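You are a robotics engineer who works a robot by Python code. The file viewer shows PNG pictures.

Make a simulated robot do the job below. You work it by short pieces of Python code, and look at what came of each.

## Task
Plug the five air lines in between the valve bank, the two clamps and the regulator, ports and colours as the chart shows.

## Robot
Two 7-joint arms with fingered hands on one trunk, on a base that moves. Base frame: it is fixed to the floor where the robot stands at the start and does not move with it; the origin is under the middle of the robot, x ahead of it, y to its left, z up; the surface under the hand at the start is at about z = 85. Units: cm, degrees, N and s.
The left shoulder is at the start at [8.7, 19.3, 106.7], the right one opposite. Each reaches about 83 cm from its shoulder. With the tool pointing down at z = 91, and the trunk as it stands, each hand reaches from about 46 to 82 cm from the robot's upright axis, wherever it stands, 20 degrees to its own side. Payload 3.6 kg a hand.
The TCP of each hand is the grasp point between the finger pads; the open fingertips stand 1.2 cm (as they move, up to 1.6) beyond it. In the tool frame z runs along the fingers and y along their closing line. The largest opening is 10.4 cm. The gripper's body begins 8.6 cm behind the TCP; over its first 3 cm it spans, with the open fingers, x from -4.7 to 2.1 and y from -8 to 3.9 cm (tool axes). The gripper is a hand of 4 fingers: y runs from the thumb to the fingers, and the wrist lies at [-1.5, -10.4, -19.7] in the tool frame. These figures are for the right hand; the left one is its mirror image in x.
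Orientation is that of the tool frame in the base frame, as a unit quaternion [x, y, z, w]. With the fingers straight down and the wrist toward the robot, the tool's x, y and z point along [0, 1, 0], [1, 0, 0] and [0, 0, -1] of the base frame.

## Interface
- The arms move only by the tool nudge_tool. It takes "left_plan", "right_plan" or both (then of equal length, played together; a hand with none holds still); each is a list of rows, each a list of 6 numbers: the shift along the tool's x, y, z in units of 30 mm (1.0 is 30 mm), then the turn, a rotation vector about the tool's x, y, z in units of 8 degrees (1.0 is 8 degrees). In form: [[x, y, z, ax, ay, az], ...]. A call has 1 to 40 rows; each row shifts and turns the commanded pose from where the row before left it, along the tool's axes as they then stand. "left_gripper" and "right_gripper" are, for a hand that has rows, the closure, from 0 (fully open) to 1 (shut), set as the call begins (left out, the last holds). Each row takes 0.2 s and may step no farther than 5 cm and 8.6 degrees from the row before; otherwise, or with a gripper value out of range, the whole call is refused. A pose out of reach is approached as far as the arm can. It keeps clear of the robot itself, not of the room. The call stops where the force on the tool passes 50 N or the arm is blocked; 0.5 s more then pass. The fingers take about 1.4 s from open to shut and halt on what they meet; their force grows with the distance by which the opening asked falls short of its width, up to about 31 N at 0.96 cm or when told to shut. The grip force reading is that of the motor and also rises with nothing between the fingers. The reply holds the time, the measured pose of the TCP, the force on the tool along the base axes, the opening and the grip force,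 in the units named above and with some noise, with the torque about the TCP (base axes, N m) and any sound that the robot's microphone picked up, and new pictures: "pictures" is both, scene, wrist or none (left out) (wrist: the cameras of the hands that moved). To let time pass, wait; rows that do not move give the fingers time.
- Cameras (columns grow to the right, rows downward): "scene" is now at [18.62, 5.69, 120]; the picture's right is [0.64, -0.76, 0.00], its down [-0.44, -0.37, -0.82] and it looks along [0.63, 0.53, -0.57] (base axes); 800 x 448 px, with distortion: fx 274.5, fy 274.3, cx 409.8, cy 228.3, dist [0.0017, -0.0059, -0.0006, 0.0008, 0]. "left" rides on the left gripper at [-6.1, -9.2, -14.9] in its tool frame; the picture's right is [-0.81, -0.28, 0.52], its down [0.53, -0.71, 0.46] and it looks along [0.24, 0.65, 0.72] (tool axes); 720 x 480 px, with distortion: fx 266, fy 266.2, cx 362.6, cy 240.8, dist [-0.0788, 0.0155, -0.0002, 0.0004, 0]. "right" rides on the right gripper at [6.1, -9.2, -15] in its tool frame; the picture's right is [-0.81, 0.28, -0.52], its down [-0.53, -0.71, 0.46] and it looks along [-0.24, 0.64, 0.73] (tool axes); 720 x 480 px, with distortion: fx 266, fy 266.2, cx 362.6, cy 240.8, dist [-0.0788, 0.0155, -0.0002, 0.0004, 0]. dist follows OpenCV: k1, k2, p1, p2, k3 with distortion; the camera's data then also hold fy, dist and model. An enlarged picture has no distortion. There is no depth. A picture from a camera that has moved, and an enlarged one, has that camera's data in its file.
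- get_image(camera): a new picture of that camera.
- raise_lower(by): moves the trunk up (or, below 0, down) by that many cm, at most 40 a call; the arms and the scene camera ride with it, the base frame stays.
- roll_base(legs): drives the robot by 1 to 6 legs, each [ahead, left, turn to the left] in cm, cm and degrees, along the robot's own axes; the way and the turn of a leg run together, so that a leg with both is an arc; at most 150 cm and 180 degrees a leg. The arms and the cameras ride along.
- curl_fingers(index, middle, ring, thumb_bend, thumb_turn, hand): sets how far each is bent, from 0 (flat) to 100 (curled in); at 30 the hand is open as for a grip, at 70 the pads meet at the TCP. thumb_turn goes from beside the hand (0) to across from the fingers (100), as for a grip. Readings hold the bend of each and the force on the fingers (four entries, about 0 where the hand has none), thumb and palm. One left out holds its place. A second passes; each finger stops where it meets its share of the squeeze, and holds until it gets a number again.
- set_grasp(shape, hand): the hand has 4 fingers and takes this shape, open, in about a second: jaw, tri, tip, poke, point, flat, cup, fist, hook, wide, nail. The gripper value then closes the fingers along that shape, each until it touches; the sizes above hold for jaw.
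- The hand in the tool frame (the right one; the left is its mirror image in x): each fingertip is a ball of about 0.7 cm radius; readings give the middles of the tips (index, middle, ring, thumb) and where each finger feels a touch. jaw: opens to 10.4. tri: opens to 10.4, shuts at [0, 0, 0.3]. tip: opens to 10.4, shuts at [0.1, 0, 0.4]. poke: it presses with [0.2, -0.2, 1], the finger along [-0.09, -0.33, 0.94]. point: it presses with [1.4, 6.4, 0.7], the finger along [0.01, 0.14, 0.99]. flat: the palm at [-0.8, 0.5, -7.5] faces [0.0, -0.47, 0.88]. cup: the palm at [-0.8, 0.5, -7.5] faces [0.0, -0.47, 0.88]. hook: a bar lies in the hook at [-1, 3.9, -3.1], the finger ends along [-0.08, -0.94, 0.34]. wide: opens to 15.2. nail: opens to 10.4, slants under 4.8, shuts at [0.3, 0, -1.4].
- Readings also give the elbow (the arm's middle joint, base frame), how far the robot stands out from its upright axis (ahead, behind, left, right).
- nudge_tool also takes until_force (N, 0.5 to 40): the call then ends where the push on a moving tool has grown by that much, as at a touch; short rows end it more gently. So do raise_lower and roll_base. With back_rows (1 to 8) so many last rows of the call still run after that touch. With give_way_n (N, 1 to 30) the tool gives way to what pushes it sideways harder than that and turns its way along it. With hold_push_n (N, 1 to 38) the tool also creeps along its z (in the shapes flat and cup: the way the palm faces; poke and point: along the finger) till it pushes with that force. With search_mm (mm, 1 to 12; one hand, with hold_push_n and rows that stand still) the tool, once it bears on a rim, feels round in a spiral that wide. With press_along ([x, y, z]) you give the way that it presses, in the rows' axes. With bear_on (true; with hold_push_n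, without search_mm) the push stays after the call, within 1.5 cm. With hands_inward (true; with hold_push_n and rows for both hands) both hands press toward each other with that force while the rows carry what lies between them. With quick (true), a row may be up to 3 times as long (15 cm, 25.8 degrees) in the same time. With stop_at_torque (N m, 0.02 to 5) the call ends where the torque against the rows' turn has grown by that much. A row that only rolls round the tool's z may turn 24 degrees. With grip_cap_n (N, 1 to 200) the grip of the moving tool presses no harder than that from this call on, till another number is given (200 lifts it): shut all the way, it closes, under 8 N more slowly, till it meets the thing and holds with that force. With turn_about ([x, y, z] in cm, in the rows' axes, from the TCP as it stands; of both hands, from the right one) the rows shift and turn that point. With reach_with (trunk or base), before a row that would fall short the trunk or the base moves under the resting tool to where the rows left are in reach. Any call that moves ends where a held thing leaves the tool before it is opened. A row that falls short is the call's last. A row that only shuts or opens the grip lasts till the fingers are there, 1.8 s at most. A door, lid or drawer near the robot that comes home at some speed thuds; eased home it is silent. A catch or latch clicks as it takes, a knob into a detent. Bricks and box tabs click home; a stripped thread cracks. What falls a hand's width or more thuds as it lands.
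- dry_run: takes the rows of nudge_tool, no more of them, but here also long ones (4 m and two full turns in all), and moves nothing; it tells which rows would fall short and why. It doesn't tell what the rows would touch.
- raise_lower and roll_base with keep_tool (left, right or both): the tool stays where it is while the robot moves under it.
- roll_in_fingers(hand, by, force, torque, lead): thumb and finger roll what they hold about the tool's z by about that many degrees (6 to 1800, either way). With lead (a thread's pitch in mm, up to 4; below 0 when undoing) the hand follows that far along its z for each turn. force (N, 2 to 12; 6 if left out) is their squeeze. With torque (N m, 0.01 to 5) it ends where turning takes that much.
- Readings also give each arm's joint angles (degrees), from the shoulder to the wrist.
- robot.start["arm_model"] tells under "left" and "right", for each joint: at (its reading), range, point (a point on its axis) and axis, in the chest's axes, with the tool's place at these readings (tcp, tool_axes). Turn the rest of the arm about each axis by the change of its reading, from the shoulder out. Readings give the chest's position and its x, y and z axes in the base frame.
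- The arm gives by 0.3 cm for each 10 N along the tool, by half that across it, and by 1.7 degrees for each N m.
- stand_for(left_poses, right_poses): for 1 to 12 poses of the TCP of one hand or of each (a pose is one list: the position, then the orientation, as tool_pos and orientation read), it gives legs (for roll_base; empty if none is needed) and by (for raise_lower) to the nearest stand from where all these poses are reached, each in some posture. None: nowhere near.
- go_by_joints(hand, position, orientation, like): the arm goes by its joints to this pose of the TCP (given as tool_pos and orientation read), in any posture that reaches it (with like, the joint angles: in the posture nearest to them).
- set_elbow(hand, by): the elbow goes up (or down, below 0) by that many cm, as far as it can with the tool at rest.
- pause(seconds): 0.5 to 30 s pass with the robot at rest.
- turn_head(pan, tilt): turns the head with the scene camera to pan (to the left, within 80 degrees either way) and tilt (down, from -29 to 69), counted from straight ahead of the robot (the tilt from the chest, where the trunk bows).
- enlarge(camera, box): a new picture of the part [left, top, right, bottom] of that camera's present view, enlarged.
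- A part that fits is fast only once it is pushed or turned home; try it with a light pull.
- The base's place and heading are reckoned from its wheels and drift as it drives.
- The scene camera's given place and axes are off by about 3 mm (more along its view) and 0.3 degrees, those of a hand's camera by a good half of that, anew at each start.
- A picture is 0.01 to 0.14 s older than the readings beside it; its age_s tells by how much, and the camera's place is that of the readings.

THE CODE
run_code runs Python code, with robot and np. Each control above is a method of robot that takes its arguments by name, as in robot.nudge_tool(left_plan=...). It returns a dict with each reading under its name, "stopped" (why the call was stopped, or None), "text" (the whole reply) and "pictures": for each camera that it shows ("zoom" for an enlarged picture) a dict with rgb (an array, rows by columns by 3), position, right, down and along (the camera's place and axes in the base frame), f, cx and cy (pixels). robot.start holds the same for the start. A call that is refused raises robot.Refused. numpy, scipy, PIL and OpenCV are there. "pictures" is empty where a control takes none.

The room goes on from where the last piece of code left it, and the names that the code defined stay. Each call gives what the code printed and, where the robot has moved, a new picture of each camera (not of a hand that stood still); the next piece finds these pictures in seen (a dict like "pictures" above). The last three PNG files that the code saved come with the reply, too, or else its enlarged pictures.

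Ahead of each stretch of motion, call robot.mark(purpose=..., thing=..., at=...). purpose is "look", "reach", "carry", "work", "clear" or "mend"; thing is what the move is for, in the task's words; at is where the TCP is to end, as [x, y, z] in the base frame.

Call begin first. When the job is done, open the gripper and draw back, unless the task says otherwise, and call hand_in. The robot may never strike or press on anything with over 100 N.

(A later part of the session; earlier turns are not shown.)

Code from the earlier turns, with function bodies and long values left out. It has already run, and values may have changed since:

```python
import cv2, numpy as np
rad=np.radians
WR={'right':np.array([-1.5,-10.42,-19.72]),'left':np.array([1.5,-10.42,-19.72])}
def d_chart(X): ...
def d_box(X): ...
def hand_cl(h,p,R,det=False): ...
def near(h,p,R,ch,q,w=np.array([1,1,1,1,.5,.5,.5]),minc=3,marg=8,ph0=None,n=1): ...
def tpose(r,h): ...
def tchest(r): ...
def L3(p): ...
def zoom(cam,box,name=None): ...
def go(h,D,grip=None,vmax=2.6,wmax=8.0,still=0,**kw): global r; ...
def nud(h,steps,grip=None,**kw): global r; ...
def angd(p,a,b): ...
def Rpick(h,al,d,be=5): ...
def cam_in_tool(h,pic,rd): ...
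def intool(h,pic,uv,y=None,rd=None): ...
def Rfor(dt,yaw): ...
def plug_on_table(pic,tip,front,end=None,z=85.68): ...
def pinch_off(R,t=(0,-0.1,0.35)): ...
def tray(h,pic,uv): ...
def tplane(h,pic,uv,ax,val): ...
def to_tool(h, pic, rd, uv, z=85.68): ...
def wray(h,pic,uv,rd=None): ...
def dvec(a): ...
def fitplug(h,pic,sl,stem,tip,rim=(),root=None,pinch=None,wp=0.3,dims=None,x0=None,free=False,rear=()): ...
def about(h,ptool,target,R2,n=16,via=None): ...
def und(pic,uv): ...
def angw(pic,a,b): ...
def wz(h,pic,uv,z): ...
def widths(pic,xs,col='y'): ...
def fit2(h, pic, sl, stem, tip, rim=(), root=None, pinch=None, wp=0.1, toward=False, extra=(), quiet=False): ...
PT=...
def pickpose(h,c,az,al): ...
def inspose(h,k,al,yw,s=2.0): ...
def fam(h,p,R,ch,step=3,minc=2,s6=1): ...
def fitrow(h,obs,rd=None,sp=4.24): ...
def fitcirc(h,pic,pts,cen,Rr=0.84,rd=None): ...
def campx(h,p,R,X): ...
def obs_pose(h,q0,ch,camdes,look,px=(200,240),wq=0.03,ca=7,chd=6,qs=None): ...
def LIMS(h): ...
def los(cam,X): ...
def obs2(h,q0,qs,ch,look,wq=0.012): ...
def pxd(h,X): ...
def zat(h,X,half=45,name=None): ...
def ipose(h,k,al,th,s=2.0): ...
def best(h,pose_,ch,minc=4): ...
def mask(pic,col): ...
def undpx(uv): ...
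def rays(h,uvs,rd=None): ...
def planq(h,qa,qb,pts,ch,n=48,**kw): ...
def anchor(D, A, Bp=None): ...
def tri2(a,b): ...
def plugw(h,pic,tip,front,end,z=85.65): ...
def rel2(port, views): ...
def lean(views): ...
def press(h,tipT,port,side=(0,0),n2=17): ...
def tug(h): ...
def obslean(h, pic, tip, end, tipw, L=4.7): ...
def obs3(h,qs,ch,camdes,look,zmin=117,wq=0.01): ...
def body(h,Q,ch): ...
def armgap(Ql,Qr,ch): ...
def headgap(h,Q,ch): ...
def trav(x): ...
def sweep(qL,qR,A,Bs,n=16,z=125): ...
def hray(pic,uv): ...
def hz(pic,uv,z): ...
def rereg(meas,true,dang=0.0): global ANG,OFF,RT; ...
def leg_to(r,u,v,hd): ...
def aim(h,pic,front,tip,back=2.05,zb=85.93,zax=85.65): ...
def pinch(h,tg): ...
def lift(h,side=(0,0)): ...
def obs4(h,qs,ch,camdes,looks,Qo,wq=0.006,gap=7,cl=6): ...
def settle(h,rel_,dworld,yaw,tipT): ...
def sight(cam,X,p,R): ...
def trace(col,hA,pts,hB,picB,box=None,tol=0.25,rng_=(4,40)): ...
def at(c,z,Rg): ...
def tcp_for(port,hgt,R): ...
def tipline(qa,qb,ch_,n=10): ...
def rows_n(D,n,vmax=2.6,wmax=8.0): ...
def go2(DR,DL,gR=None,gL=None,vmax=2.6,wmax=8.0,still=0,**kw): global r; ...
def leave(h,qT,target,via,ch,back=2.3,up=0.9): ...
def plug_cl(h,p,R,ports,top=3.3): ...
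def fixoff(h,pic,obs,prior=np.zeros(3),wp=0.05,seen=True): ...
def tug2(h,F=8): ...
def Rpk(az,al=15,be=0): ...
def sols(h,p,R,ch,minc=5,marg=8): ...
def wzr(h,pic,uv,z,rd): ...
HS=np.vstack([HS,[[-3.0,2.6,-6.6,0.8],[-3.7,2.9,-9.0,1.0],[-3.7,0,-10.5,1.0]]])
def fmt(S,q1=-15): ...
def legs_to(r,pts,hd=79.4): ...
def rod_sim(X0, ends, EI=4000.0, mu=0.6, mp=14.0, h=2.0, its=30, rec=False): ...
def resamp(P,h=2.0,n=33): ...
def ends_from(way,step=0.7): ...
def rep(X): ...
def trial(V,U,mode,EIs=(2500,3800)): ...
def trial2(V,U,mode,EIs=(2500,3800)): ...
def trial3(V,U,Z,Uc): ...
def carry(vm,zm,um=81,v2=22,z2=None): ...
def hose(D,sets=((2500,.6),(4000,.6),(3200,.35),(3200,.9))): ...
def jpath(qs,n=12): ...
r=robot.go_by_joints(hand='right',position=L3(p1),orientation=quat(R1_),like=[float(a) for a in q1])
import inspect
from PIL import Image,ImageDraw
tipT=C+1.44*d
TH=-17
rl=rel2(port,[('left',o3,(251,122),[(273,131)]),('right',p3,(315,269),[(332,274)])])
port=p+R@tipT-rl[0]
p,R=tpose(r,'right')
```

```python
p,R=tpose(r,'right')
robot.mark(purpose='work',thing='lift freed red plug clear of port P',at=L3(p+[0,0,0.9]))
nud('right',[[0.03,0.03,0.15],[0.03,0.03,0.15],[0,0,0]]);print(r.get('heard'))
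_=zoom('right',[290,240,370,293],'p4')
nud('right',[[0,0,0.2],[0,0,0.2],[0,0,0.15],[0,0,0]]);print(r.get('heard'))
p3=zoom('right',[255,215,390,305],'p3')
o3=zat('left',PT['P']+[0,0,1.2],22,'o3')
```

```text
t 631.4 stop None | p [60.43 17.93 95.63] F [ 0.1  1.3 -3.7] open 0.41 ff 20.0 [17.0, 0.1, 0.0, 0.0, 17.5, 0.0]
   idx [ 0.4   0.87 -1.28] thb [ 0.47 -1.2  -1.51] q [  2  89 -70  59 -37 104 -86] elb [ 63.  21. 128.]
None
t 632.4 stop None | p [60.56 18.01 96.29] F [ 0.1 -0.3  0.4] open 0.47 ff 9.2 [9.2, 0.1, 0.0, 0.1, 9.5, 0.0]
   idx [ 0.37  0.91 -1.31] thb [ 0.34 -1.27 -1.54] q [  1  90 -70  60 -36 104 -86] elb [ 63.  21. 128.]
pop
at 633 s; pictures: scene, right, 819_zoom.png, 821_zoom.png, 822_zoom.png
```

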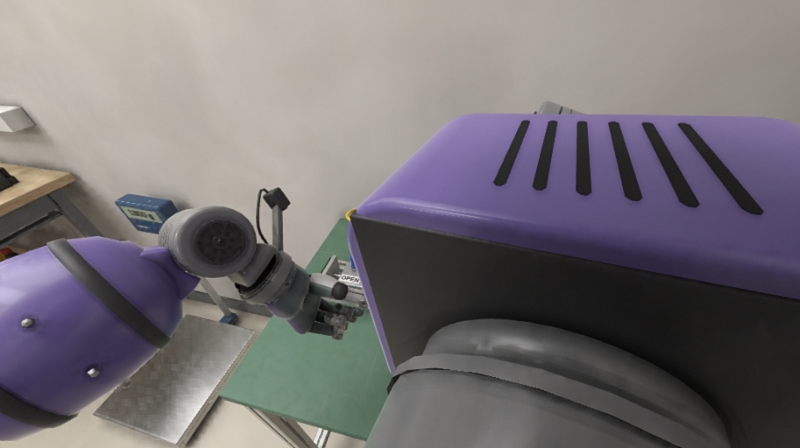

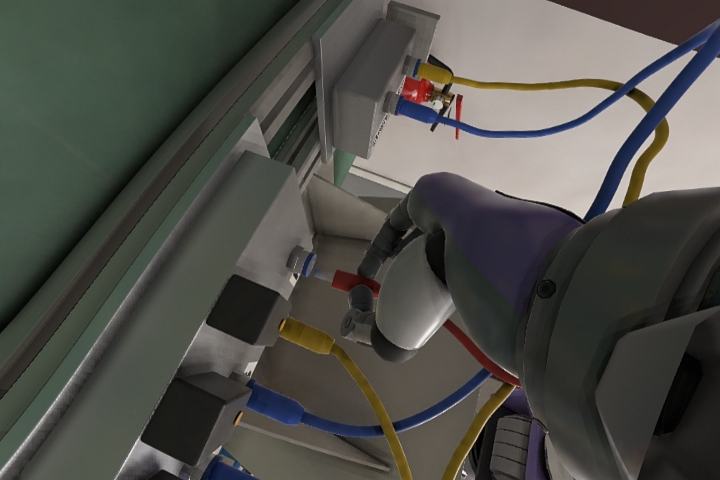

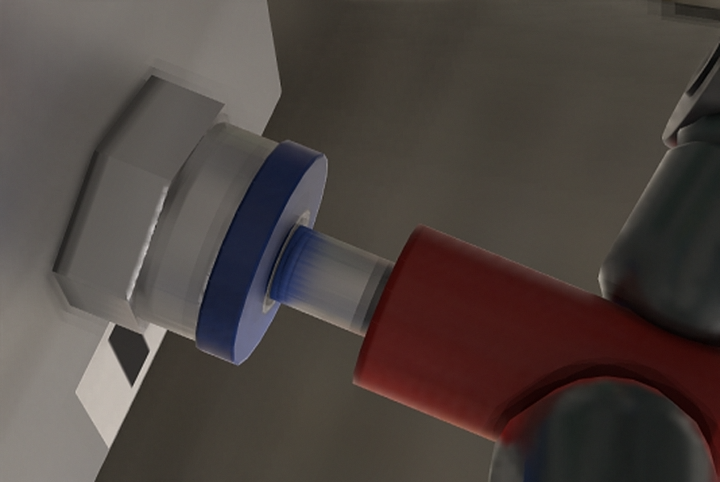

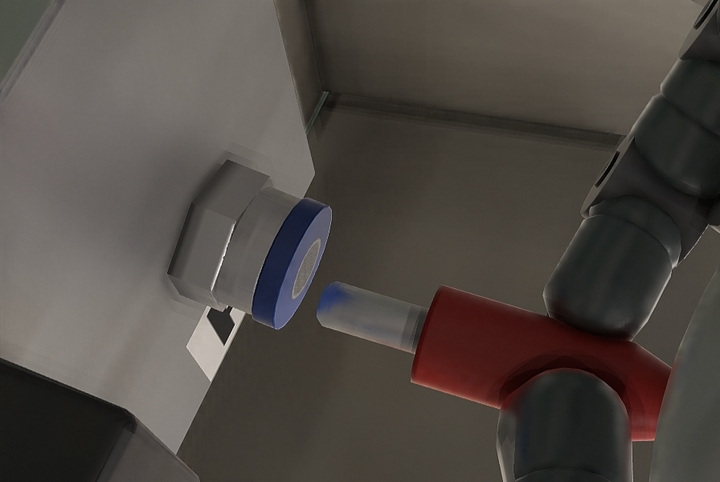

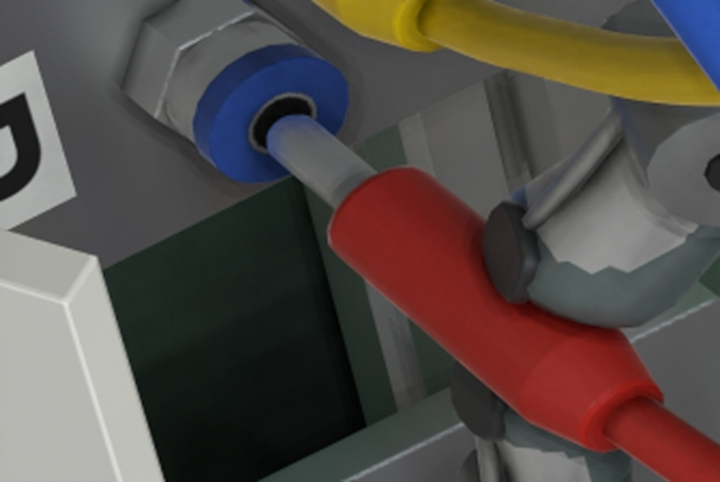

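```python
nud('right',[[0,0,0]]*3,grip=1.0,grip_cap_n=20);print(r.get('right_touch'))
p3=zoom('right',[255,215,390,305],'p3')
o3=zat('left',PT['P']+[0,0,1.2],22,'o3')
```

```text
t 637.4 stop None | p [60.56 18.01 96.28] F [ 0.6  0.1 -0.9] open 0.44 ff 9.2 [7.6, 0.0, 0.1, 0.0, 8.2, 0.0]
   idx [ 0.37  0.91 -1.31] thb [ 0.27 -1.23 -1.48] q [  1  90 -70  60 -36 104 -86] elb [ 63.  21. 128.]
[[0.2, 0.46, -0.77], None, None, [0.1, -0.73, -1.0]]
at 638 s; pictures: scene, 825_zoom.png, 826_zoom.png
```

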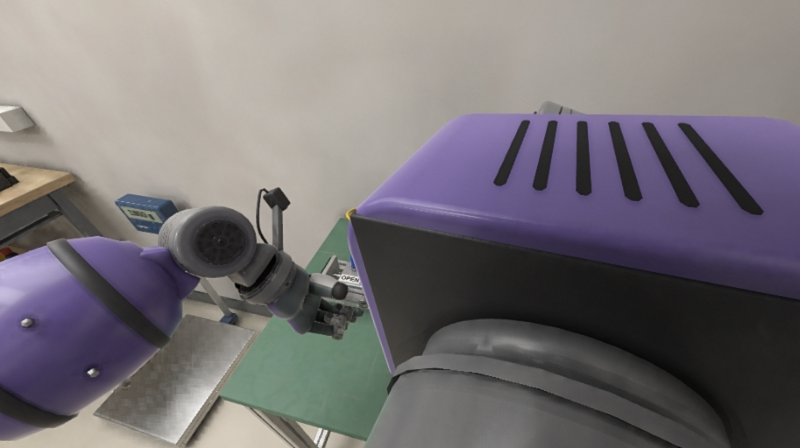

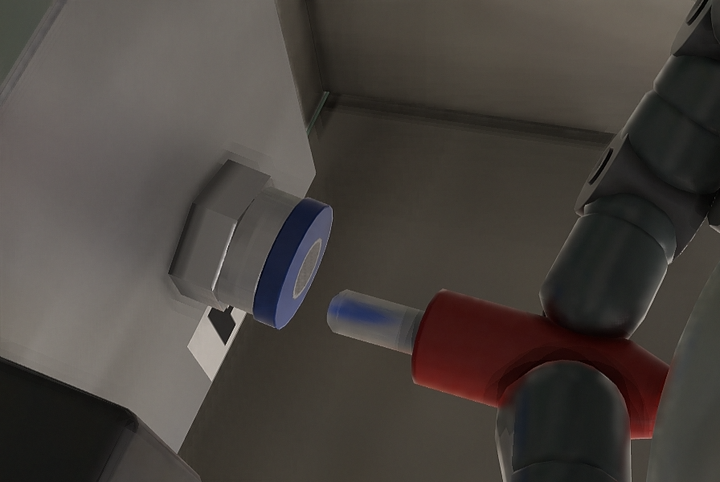

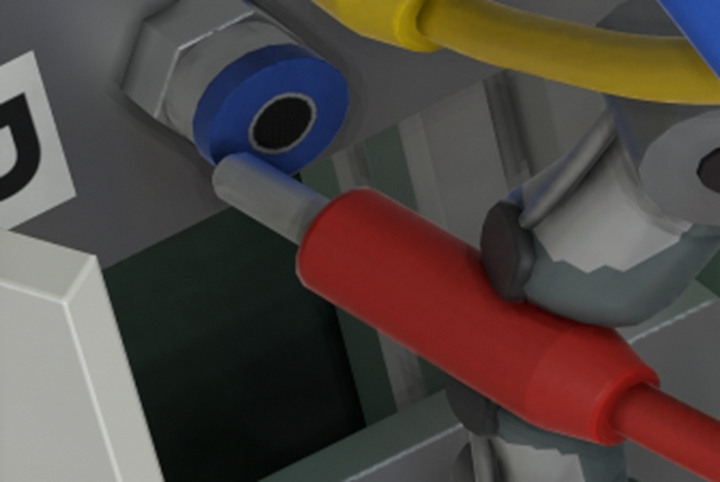

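```python
p3=zoom('right',[255,215,390,305],'p3')
o3=zat('left',PT['P']+[0,0,1.2],22,'o3')
rl=rel2(port,[('left',o3,(283,122),[(234,175)]),('right',p3,(308,268),[(338,311)])])
dw=lean([('left',o3,(234,175),(622,408)),('right',p3,(338,311),(425,335))])
p,R=tpose(r,'right');print(p+R@tipT-port, R.T@(port+rl[0]-p), R.T@dw)
```

```text
rel [-0.93  0.14  0.43] miss 0.04
  planes meet at 75 deg; side leans [np.float64(8.0), np.float64(6.5)] [[-0.85 -0.5   0.14]
 [-0.24  0.96  0.11]]
  dir [-0.2   0.06 -0.98]
[-0.01 -0.    0.22] [3.04 0.2  1.09] [0.84 0.04 0.55]
at 641 s; pictures: 828_zoom.png, 829_zoom.png
```

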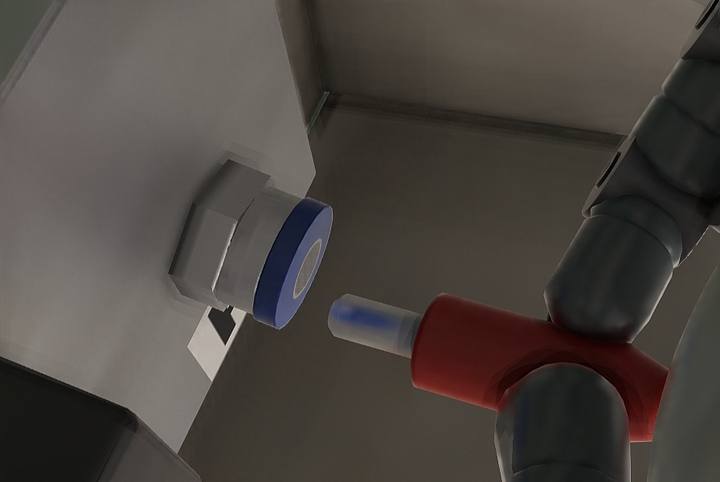

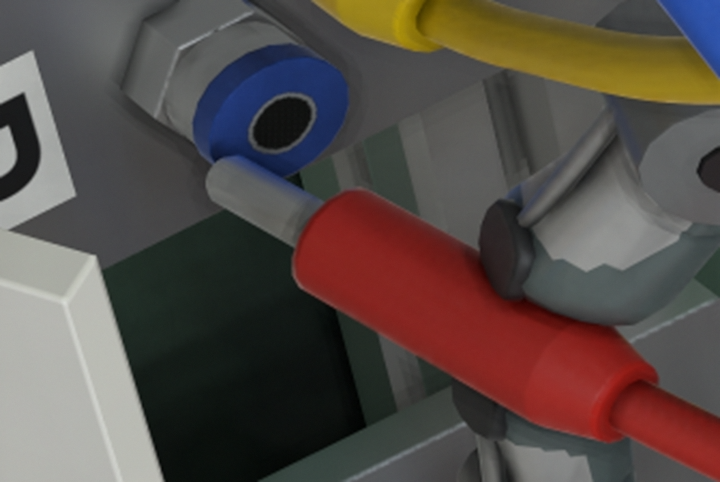

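```python
import cv2
def shift_(old,new,uv,hw=45,sr=60):
    A=np.array(old['rgb']).astype('uint8');B_=np.array(new['rgb']).astype('uint8');x,y=int(uv[0]),int(uv[1])
    t=A[y-hw:y+hw,x-hw:x+hw];y0=max(0,y-hw-sr);x0=max(0,x-hw-sr)
    m=cv2.matchTemplate(B_[y0:y+hw+sr,x0:x+hw+sr],t,cv2.TM_CCOEFF_NORMED);_,v,_,l=cv2.minMaxLoc(m)
    return np.array([l[0]+x0+hw-x,l[1]+y0+hw-y]),v
p3n=zoom('right',[255,215,390,305]);o3n=zat('left',PT['P']+[0,0,1.2],22)
sL,vL=shift_(o3,o3n,(315,235));sR,vR=shift_(p3,p3n,(415,335));print(sL,vL,sR,vR)
rl=rel2(port,[('left',o3n,(283,122),[np.array([228,179])+1.6*sL]),('right',p3n,(308,268),[np.array([338,316])+1.6*sR])])
p,R=tpose(r,'right');tipT=R.T@(port+rl[0]-p)
if vL>0.85 and vR>0.85 and np.abs(rl[0]).max()<1.6:
    d=R.T@np.array([-0.15,0.05,-1]);d/=np.linalg.norm(d);R1=Rfor(d,TH-90)
    robot.mark(purpose='work',thing='press red air line into port P again',at=L3(port-R1@tipT-[0,0,1.6]))
    go('right',about('right',tipT,port+[0.03,0,0.22],R1,6),vmax=0.5,wmax=3,still=1)
    p,R=tpose(r,'right');e=port-(p+R@tipT);print('err',e)
    nud('right',[[e[0]/2,e[1]/2,-0.12]]*2+[[0,0,-0.13]]*4,until_force=3.5)
    p,R=tpose(r,'right');print('tip rel',p+R@tipT-port,r.get('right_touch'))
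p3=zoom('right',[255,215,390,305],'p3')
o3=zat('left',PT['P']+[0,0,1.2],22,'o3')
```

```text
[0 0] 0.9993094205856323 [0 0] 0.9988210201263428
  rel [-1.02  0.17  0.45] miss 0.07
t 642.5 stop None | p [61.05 17.85 96.07] F [-0.6 -0.8  0.3] open 0.38 ff 11.5 [10.2, 0.0, 0.1, 0.0, 10.4, 0.1]
   idx [ 0.39  0.76 -1.32] thb [ 0.27 -1.23 -1.48] q [  0  96 -71  68 -34  94 -80] elb [ 63.  21. 131.]
err [ 0.07  0.14 -0.28]
t 643.9 stop stopped in row 4 (right hand): the held thing left the tool; the commanded pose is now the measured one | p [61.18 18.22 95.71] F [ 1.2 -0.5 -0.2] open 0.0 ff 19.7 [0.0, 0.0, 0.1, 0.0, 0.1, 0.0]
   idx [ 0.49  0.25 -1.45] thb [ 0.08 -0.72 -1.61] q [  1  95 -71  67 -35  94 -80] elb [ 63.  21. 131.]
tip rel [ 0.08  0.24 -0.08] None
at 644 s; pictures: scene, right, 831_zoom.png, 834_zoom.png, 835_zoom.png
```

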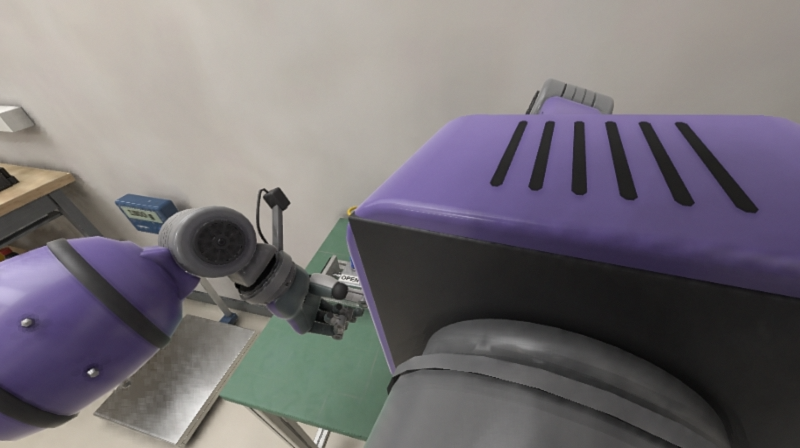

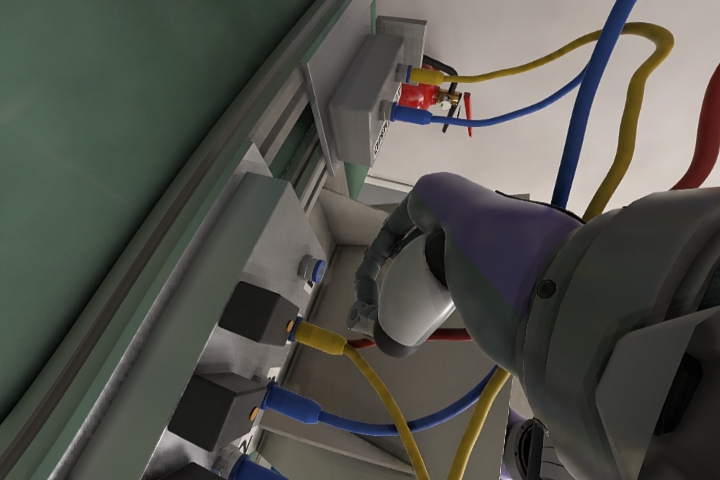

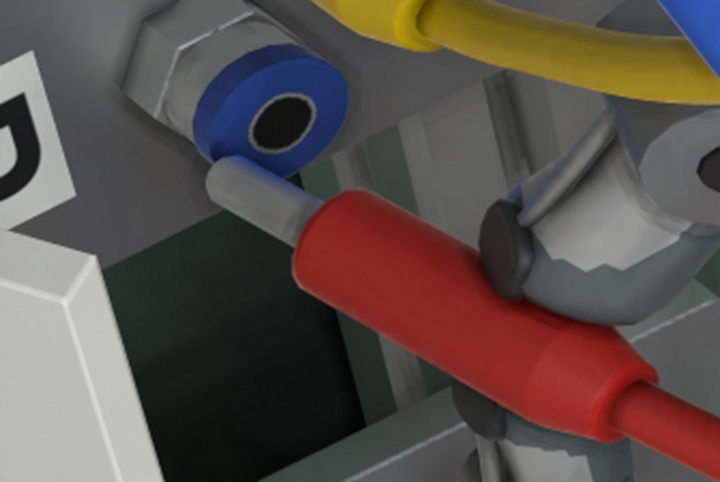

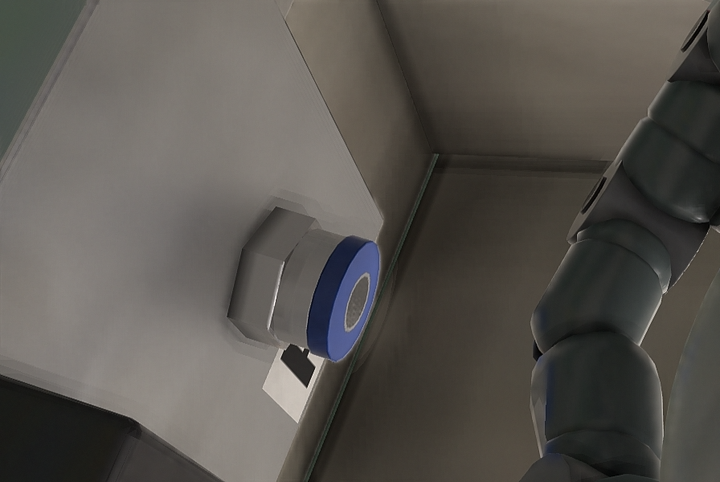

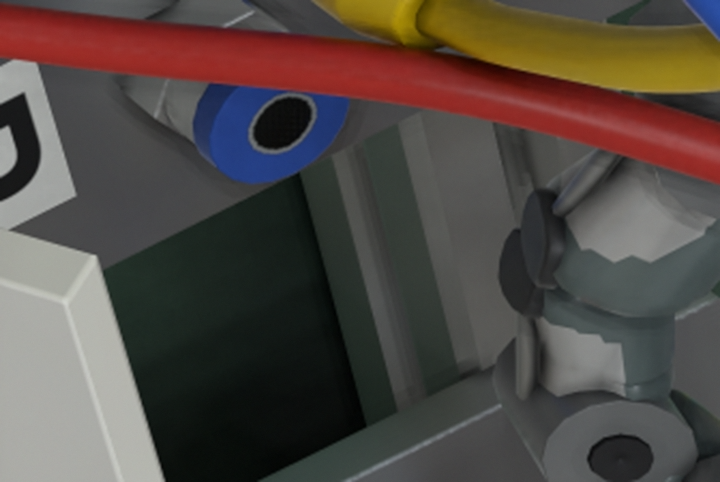

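```python
print(r.get('heard'))
Lp=robot.get_image(camera='left')['pictures']['left'];Rp=robot.get_image(camera='right')['pictures']['right']
Image.fromarray(np.array(Lp['rgb']).astype('uint8')).crop((400,130,720,450)).resize((1280,1280),Image.LANCZOS).save('a.png')
Image.fromarray(np.array(Lp['rgb']).astype('uint8')).save('b.png')
Image.fromarray(np.array(Rp['rgb']).astype('uint8')).resize((1440,960),Image.LANCZOS).save('rr.png')
```

```text
None
at 644 s; pictures: a.png, b.png, rr.png
```

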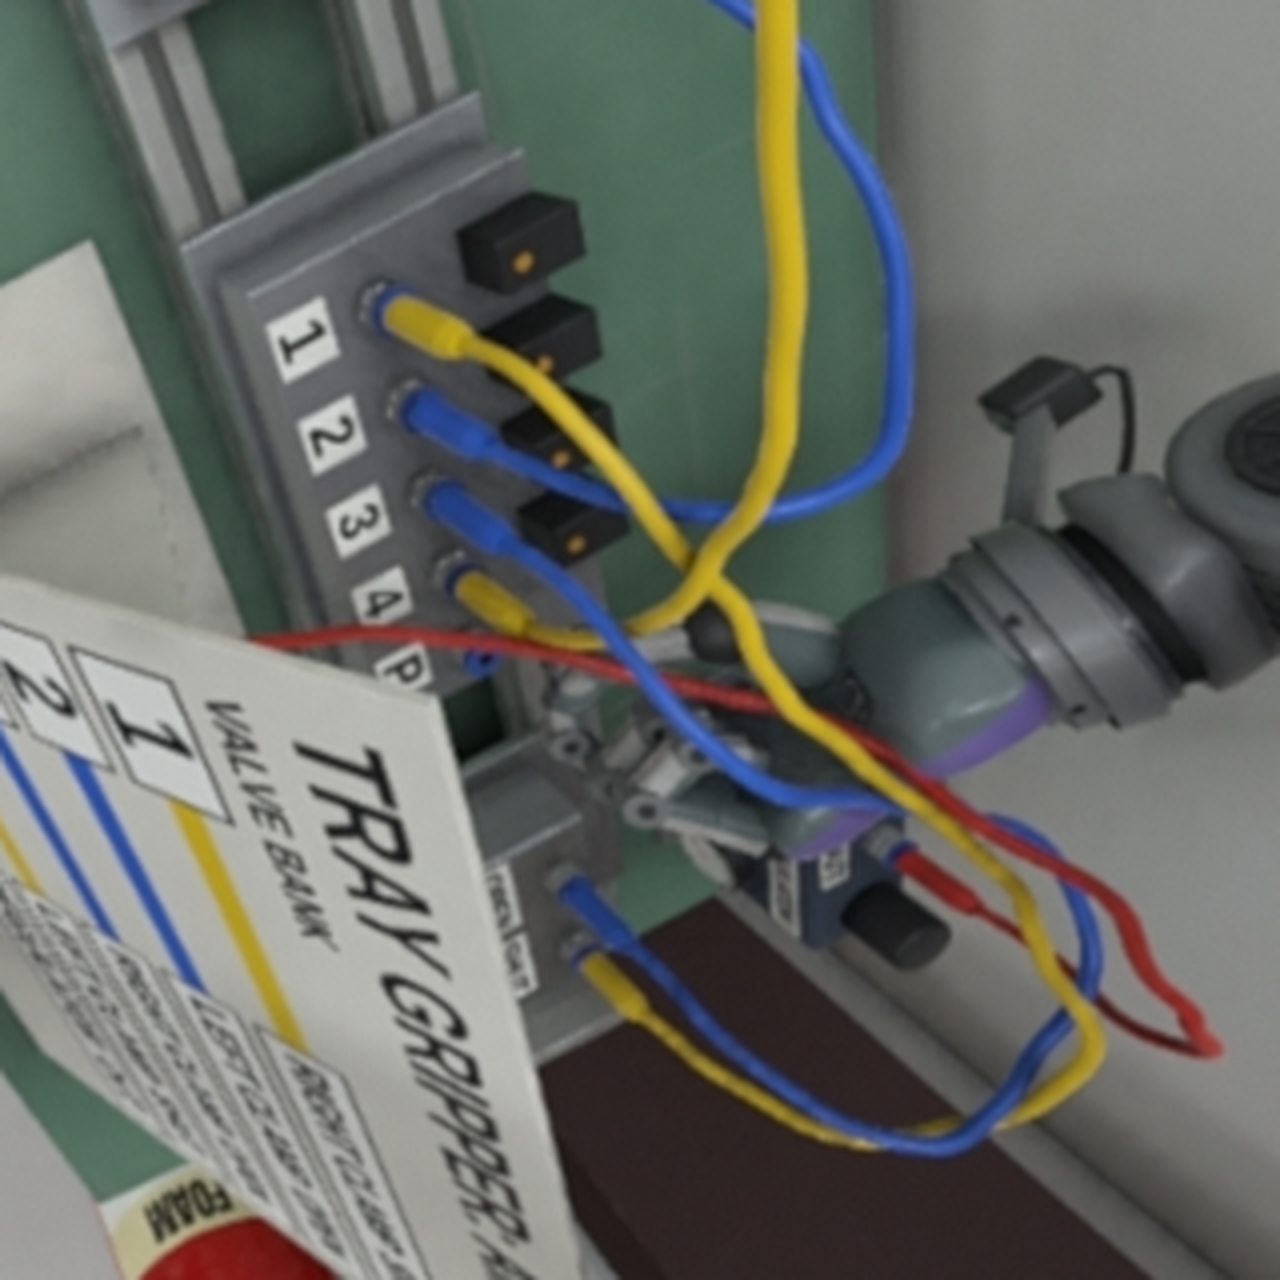

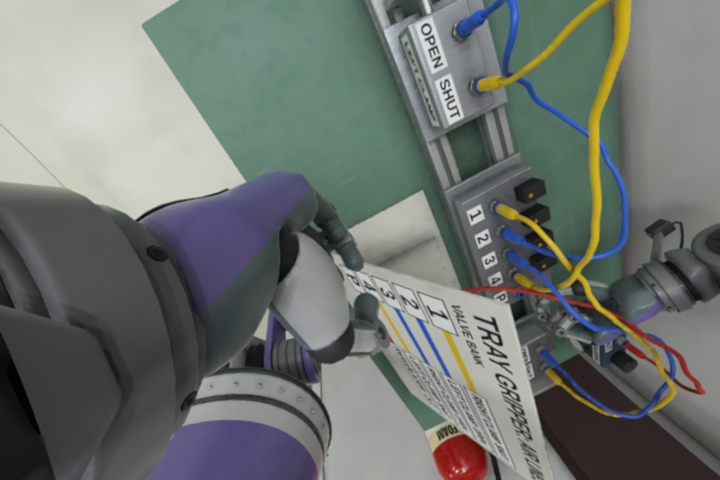

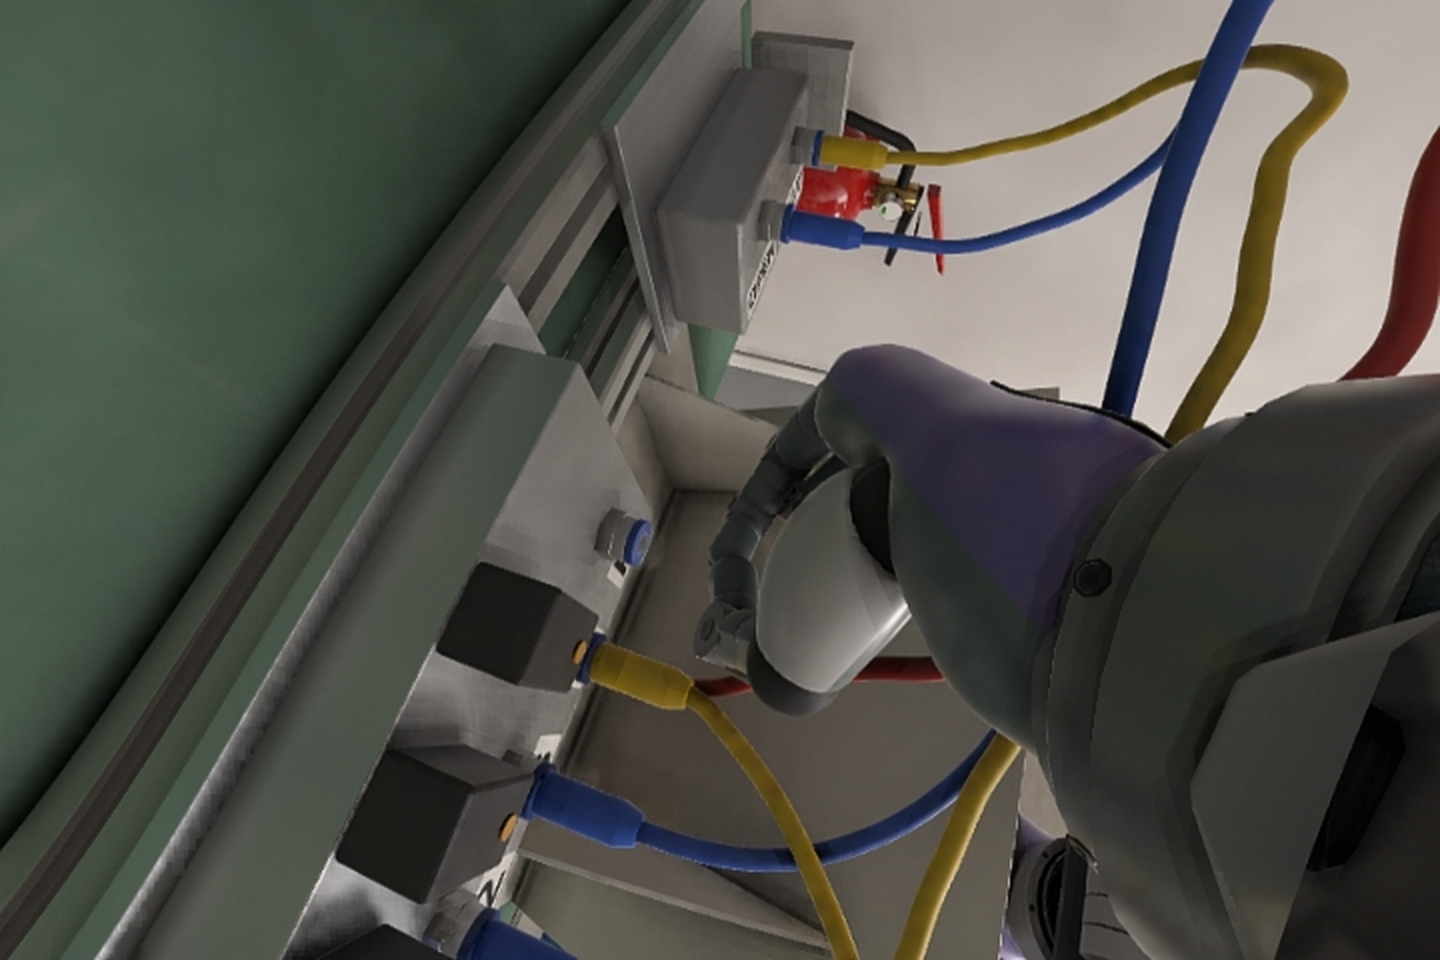

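```python
print('red');trace('r','right',[(468,334),(455,333),(440,333),(372,343),(362,344),(352,345),(718,90),(710,130),(695,170),(680,187)],'left',Lp,rng_=(4,45),tol=0.3)
print('blue');trace('b','right',[(490,372),(470,398),(440,418),(390,430),(350,425),(560,200),(570,140),(590,80),(620,15)],'left',Lp,rng_=(4,30),tol=0.3)
print('yel');trace('y','right',[(505,375),(485,405),(465,445),(590,215),(615,170),(630,110),(650,70),(665,40)],'left',Lp,rng_=(4,30),tol=0.3)
for uv in [(463,290),(480,288.5),(500,288),(520,290),(535,292.5),(560,299),(590,305)]:
    o,w=rays('left',[uv]);w=w[0];print(uv,[np.round(o+w*(v-o[1])/w[1],1) for v in(18,20,22)])
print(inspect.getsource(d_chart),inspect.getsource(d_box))
z1=zoom('right',[325,315,385,365]);z2=zoom('left',[440,265,515,315])
```

```text
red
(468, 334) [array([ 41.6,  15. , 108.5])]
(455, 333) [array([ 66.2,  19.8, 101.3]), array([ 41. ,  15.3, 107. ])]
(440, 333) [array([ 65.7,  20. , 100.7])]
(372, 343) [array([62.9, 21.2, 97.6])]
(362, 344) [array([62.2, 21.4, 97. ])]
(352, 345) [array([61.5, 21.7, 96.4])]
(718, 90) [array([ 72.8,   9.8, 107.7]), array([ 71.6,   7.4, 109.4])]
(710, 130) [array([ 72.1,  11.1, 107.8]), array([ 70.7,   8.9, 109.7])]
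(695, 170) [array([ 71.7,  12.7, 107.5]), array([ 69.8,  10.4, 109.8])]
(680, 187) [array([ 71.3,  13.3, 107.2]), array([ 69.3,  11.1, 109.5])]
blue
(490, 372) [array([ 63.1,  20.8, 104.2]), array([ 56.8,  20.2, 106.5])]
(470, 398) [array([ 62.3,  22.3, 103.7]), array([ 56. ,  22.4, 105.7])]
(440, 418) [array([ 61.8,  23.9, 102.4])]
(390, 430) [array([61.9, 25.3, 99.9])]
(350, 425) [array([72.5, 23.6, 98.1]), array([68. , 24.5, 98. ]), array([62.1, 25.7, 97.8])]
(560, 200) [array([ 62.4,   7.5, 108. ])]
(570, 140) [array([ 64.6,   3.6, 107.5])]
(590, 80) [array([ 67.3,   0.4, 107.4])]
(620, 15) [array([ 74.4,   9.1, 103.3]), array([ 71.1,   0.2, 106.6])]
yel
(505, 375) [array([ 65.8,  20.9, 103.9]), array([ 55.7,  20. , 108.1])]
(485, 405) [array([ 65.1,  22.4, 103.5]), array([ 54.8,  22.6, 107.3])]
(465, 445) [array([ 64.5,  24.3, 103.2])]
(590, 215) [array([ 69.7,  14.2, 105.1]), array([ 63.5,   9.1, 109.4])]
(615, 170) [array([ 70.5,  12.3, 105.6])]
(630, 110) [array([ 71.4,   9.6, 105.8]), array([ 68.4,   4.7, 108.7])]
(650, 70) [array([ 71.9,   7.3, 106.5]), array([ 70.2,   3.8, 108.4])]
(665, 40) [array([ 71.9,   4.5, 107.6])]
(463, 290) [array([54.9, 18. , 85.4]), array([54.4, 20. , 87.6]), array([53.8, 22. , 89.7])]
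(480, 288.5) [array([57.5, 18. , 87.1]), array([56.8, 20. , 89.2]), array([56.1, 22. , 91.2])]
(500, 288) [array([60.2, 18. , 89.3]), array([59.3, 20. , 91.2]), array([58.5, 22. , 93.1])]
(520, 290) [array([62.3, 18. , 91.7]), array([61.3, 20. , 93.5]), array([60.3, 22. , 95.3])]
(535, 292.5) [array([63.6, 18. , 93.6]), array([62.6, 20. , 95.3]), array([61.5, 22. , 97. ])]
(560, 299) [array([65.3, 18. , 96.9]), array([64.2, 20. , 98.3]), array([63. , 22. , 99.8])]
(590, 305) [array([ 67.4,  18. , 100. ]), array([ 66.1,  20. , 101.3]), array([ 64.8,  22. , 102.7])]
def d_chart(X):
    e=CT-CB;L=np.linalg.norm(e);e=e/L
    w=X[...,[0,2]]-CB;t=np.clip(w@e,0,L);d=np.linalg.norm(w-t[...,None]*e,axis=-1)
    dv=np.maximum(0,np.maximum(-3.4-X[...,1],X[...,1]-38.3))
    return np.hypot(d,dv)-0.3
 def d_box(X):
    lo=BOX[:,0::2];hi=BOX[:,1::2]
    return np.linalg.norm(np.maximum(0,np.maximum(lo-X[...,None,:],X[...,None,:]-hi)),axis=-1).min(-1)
at 644 s; pictures: 839_zoom.png, 840_zoom.png
```

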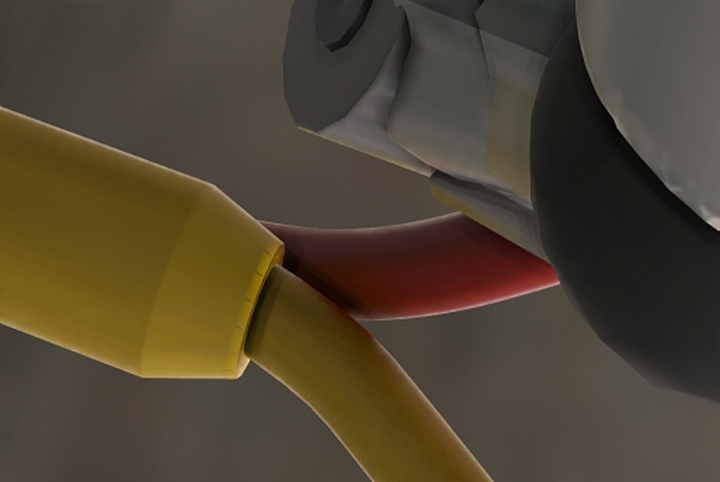

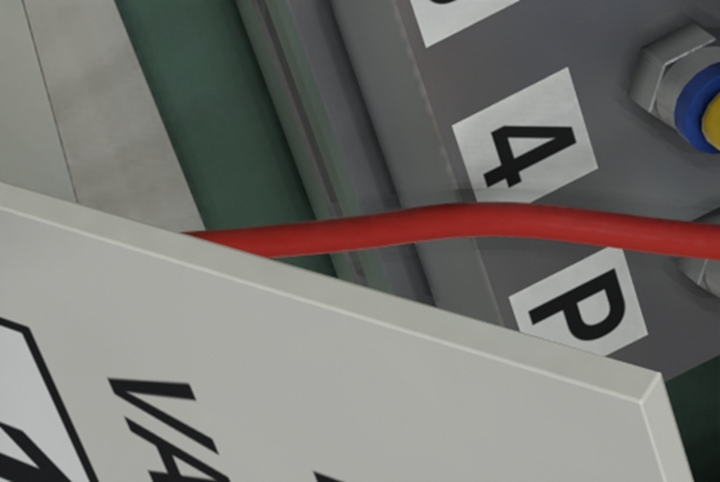

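```python
ims=[]
for k in ['4','3','2','RO','RS']:
    c_=pxd('right',PT[k]+[0,0,0.2]);print(k,c_)
    hw=22 if k in '432' else 16
    l=np.clip(c_[0]-hw,0,720-2*hw);t=np.clip(c_[1]-hw*2/3,0,480-4*hw/3)
    ims.append(zoom('right',[l,t,l+2*hw,t+4*hw/3],'g'+k))
sh=Image.new('RGB',(2160,960))
for i,im in enumerate(ims): sh.paste(Image.fromarray(np.array(im['rgb']).astype('uint8')).resize((720,480)),((i%3)*720,(i//3)*480))
sh.save('sheet.png')
```

```text
4 [299.97 326.03]
3 [272.21 393.37]
2 [240.72 470.65]
RO [402.54 109.42]
RS [417.01  73.45]
at 644 s; pictures: none, as the robot has not moved
```

View /workdir/runs/start0/sheet.png

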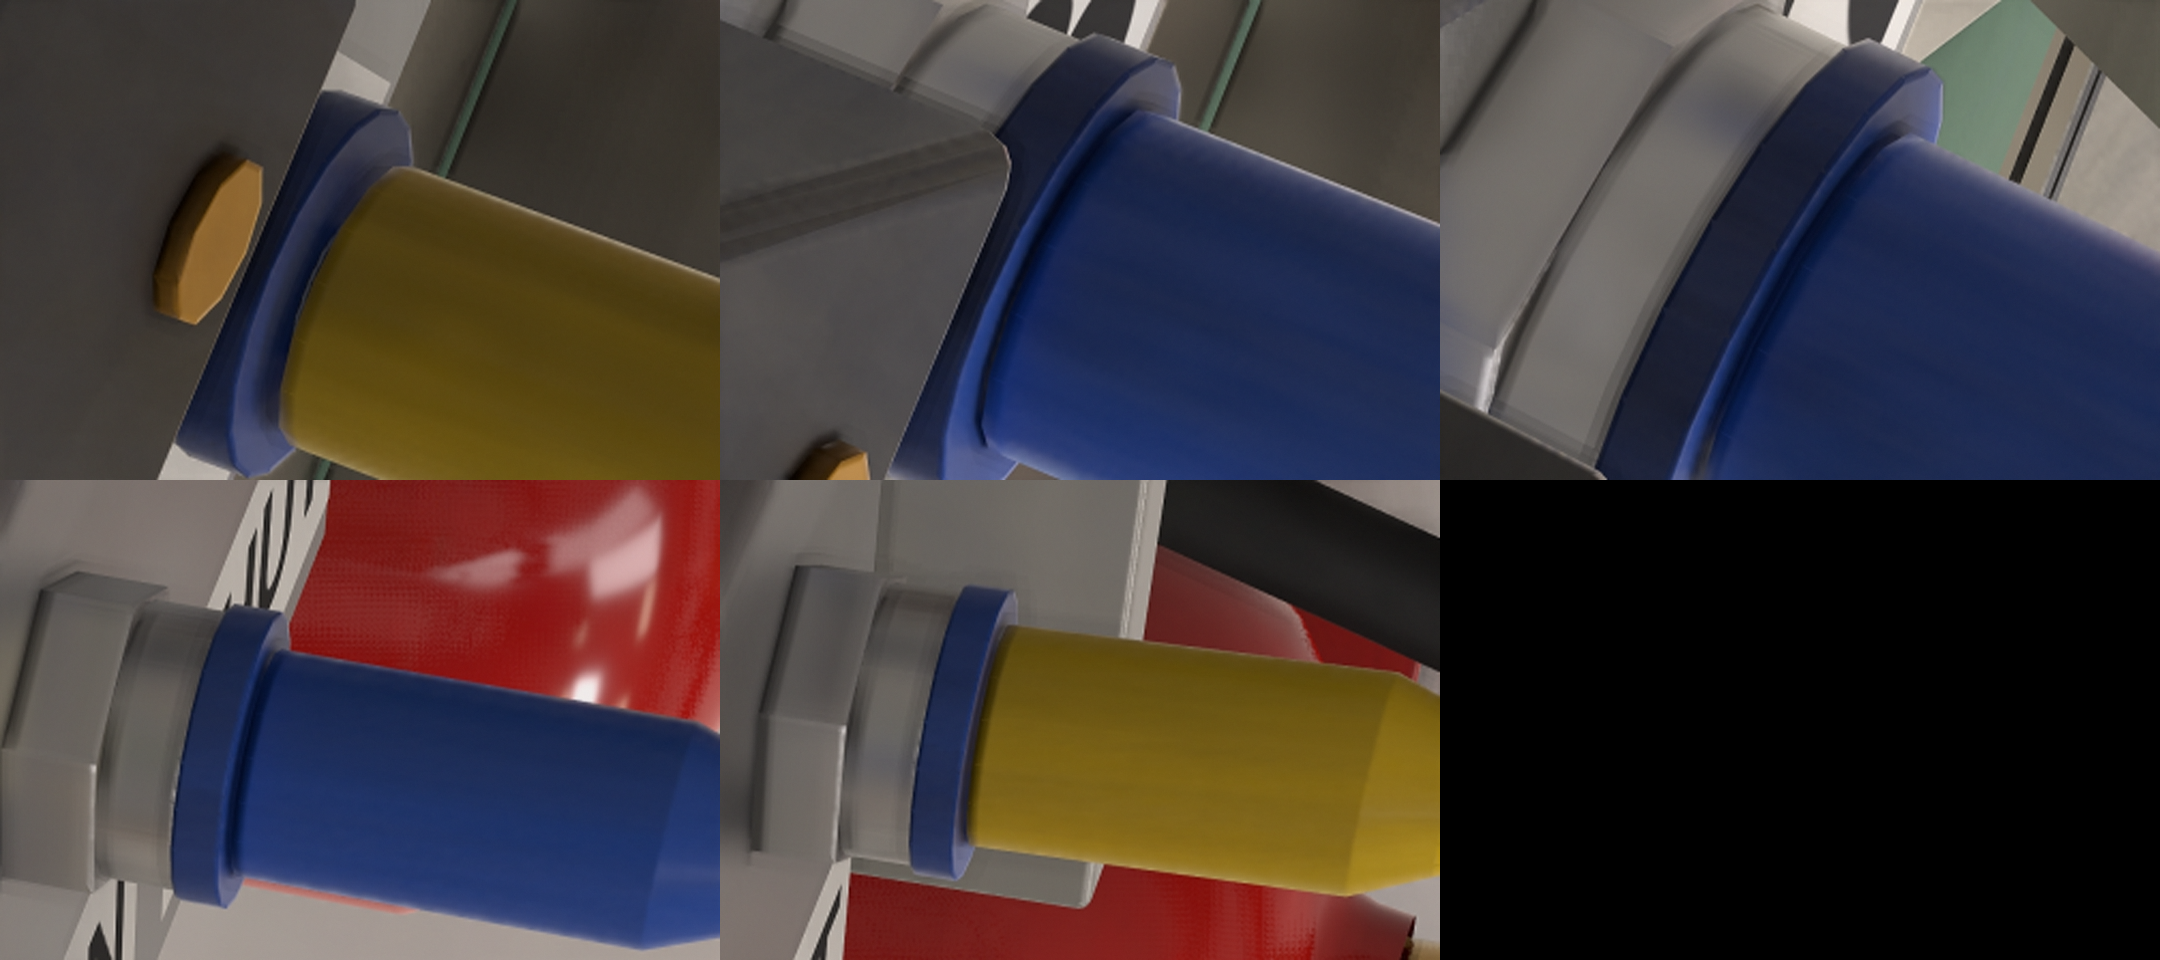

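```python
ch=tchest(r)
def pickq(u,v,az_,al=20,h='right',ch_=None):
    Rg=Rpk(az_,al,0);tg=np.array([u,v,85.93])-Rg@np.array([0.28,-0.08,-1.45])
    cl=np.delete(hand_cl(h,tg,Rg,True),[10,12]).min()
    if cl<0.8: return None
    Q=sols(h,tg,Rg,ch_ or ch,minc=4,marg=5)
    if not len(Q): return None
    return Q[np.linalg.norm((Q-np.array([-5,88,-60,58,-80,60,-60]))*[1,1,1,1,.4,.4,.2],axis=1).argmin()]
for u in(73,76,80,84):
  for v in(5,12,20,28):
    s=''
    for az_ in range(-180,180,15):
        q=pickq(u,v,az_);s+='  .' if q is None else ('  +' if q[5]>0 else '  -')
    print(u,'%2d'%v,s)
print('     ',''.join('%3d'%(a//15) for a in range(-180,180,15)),'x15')
for a in [(76,15,180),(76,15,165),(76,15,150),(78,20,120),(80,20,90),(80,20,60),(76,12,-90),(76,12,-135)]:
    q=pickq(*a);print(a,None if q is None else np.round(q).astype(int))
```

```text
73  5   .  .  .  .  .  .  .  .  .  .  .  .  .  .  .  .  .  .  .  .  .  .  .  .
73 12   .  .  .  .  .  .  .  .  .  .  .  .  .  .  .  .  .  .  .  .  .  -  -  .
73 20   +  .  .  .  .  .  .  .  .  .  .  .  .  .  .  .  .  .  .  .  .  -  -  -
73 28   +  +  .  .  .  .  .  .  .  .  .  .  .  .  .  .  .  .  .  .  .  -  -  -
76  5   .  .  .  .  .  .  .  .  +  +  +  +  +  +  -  .  .  .  .  .  .  .  .  .
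76 12   .  .  .  .  .  .  .  +  +  .  +  +  +  +  -  -  -  -  -  -  -  -  .  .
76 20   .  .  .  .  .  .  .  +  +  .  .  .  .  .  .  .  .  -  -  -  -  -  -  +
76 28   +  .  .  .  .  .  .  .  +  .  .  .  .  .  .  .  .  .  .  -  -  -  -  +
80  5   .  .  .  .  .  .  .  .  .  +  +  +  +  +  .  .  .  .  .  .  .  .  .  .
80 12   .  .  .  .  .  .  .  .  .  +  +  +  +  +  +  -  -  -  -  -  -  .  .  .
80 20   .  .  .  .  .  .  .  .  .  +  +  +  +  +  +  -  -  -  -  -  -  -  .  .
80 28   .  .  .  .  .  .  .  .  .  +  +  +  +  +  +  +  -  -  -  -  -  -  -  .
84  5   .  .  .  .  .  .  .  .  .  .  .  +  +  +  .  -  .  .  .  .  .  .  .  .
84 12   .  .  .  .  .  .  .  .  .  .  .  +  +  +  +  -  -  -  -  -  .  .  .  .
84 20   .  .  .  .  .  .  .  .  .  .  .  +  +  +  +  -  -  -  -  -  -  .  .  .
84 28   .  .  .  .  .  .  .  .  .  .  .  +  +  +  +  +  -  -  -  -  -  .  .  .
      -12-11-10 -9 -8 -7 -6 -5 -4 -3 -2 -1  0  1  2  3  4  5  6  7  8  9 10 11 x15
(76, 15, 180) None
(76, 15, 165) None
(76, 15, 150) [ -28   73  -72   33 -117  -74 -110]
(78, 20, 120) [ -24   88  -76   67  -86  -55 -116]
(80, 20, 90) [ -19   93  -76   81  -54  -43 -122]
(80, 20, 60) [ -14   96  -72   92  -10  -38 -142]
(76, 12, -90) None
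(76, 12, -135) None
at 644 s; pictures: none, as the robot has not moved
```

```python
def Rzy(z,y):
    z=np.array(z,float);z/=np.linalg.norm(z);y=np.array(y,float);y-=z*(y@z);y/=np.linalg.norm(y);return np.array([np.cross(y,z),y,z]).T
def Rh(th,pit,roll):
    # fingers point toward azimuth 180+th, pitched down; roll>0 lifts the thumb
    z=np.array([-np.cos(rad(th))*np.cos(rad(pit)),-np.sin(rad(th))*np.cos(rad(pit)),-np.sin(rad(pit))]);y0=np.array([np.sin(rad(th)),-np.cos(rad(th)),0]);x0=np.cross(y0,z)
    return Rzy(z,y0*np.cos(rad(roll))+x0*np.sin(rad(roll)))
p,R=tpose(r,'right');q0=np.array(r['right_joint angles']);ch=tchest(r);print(R,q0)
for th,pit,ro,P_ in[(25,28,20,(71.5,17.5,95.5)),(25,25,35,(72,18,96)),(30,20,50,(73,19,98)),(20,30,40,(72,17,96)),(30,20,55,(66,16,97.5))]:
    R1=Rh(th,pit,ro);P_=np.array(P_,float);q=near('right',P_,R1,ch,q0)
    print(th,pit,ro,None if q is None else np.round(q).astype(int),'wrist',np.round(P_+R1@WR['right'],1),'cam',np.round(P_+R1@HS[0,:3],1),'cl %.1f'%hand_cl('right',P_,R1),'x',R1[:,0])
Rp=robot.get_image(camera='right')['pictures']['right']
print('Y1');trace('y','right',[(385,395),(405,430),(420,470)],'left',Lp,rng_=(4,30),tol=0.3)
for nm,uvs in(('B2',[(575,257),(600,256),(620,245),(626,220),(624,190),(610,160),(590,135)]),('Y1',[(580,268),(595,235),(596,200),(594,150),(600,100),(618,50)])):
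    for uv in uvs:
        o,w=rays('left',[uv]);w=w[0];print(nm,uv,[np.round(o+w*(u-o[0])/w[0]).astype(int).tolist() for u in(62,66,70,74)])
```

```text
[[ 0.49 -0.3  -0.82]
 [-0.11 -0.95  0.28]
 [-0.86 -0.04 -0.5 ]] [  0.6  95.4 -70.7  67.1 -35.1  94.4 -79.6]
25 28 20 [  12   91  -58   64  -83   95 -108] wrist [ 81.2  32.3 109.1] cam [ 80.4  34.5 100.9] cl 4.2 x [ 0.26  0.5  -0.83]
25 25 35 [  10   93  -58   63  -76   89 -125] wrist [ 82.2  31.2 110.9] cam [ 79.9  34.7 103.4] cl 5.2 x [ 0.07  0.67 -0.74]
30 20 50 [  12   94  -57   61  -74   89 -145] wrist [ 83.6  31.5 113.2] cam [ 79.3  35.6 107. ] cl 3.8 x [-0.19  0.77 -0.6 ]
20 30 40 [   5  100  -63   67  -64   77 -127] wrist [ 82.   28.1 112.7] cam [ 80.2  32.5 105.5] cl 5.4 x [ 0.14  0.74 -0.66]
30 20 55 [   6  107  -69   85  -61   68 -143] wrist [ 76.9  27.8 113.1] cam [ 72.2  32.1 107.4] cl 3.9 x [-0.24  0.81 -0.54]
Y1
(385, 395) [array([65.4, 23.4, 99. ]), array([61.9, 23.7, 99.2])]
(405, 430) [array([ 64.6,  24.6, 100.4])]
(420, 470) [array([ 63.6,  26.1, 101.6])]
B2 (575, 257) [[62, 32, 104], [66, 27, 100], [70, 22, 95], [74, 17, 91]]
B2 (600, 256) [[62, 34, 107], [66, 30, 103], [70, 25, 99], [74, 20, 96]]
B2 (620, 245) [[62, 36, 109], [66, 32, 105], [70, 28, 102], [74, 24, 99]]
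B2 (626, 220) [[62, 39, 109], [66, 36, 106], [70, 32, 103], [74, 29, 99]]
B2 (624, 190) [[62, 42, 109], [66, 39, 106], [70, 36, 103], [74, 33, 99]]
B2 (610, 160) [[62, 44, 108], [66, 41, 105], [70, 39, 101], [74, 36, 98]]
B2 (590, 135) [[62, 45, 107], [66, 43, 103], [70, 41, 99], [74, 39, 95]]
Y1 (580, 268) [[62, 31, 105], [66, 26, 100], [70, 21, 96], [74, 15, 92]]
Y1 (595, 235) [[62, 36, 107], [66, 32, 103], [70, 28, 99], [74, 24, 95]]
Y1 (596, 200) [[62, 40, 107], [66, 37, 103], [70, 34, 99], [74, 30, 95]]
Y1 (594, 150) [[62, 44, 107], [66, 42, 103], [70, 40, 100], [74, 38, 96]]
Y1 (600, 100) [[62, 48, 108], [66, 46, 104], [70, 45, 101], [74, 44, 97]]
Y1 (618, 50) [[62, 51, 109], [66, 50, 106], [70, 49, 103], [74, 48, 99]]
at 644 s; pictures: none, as the robot has not moved
```

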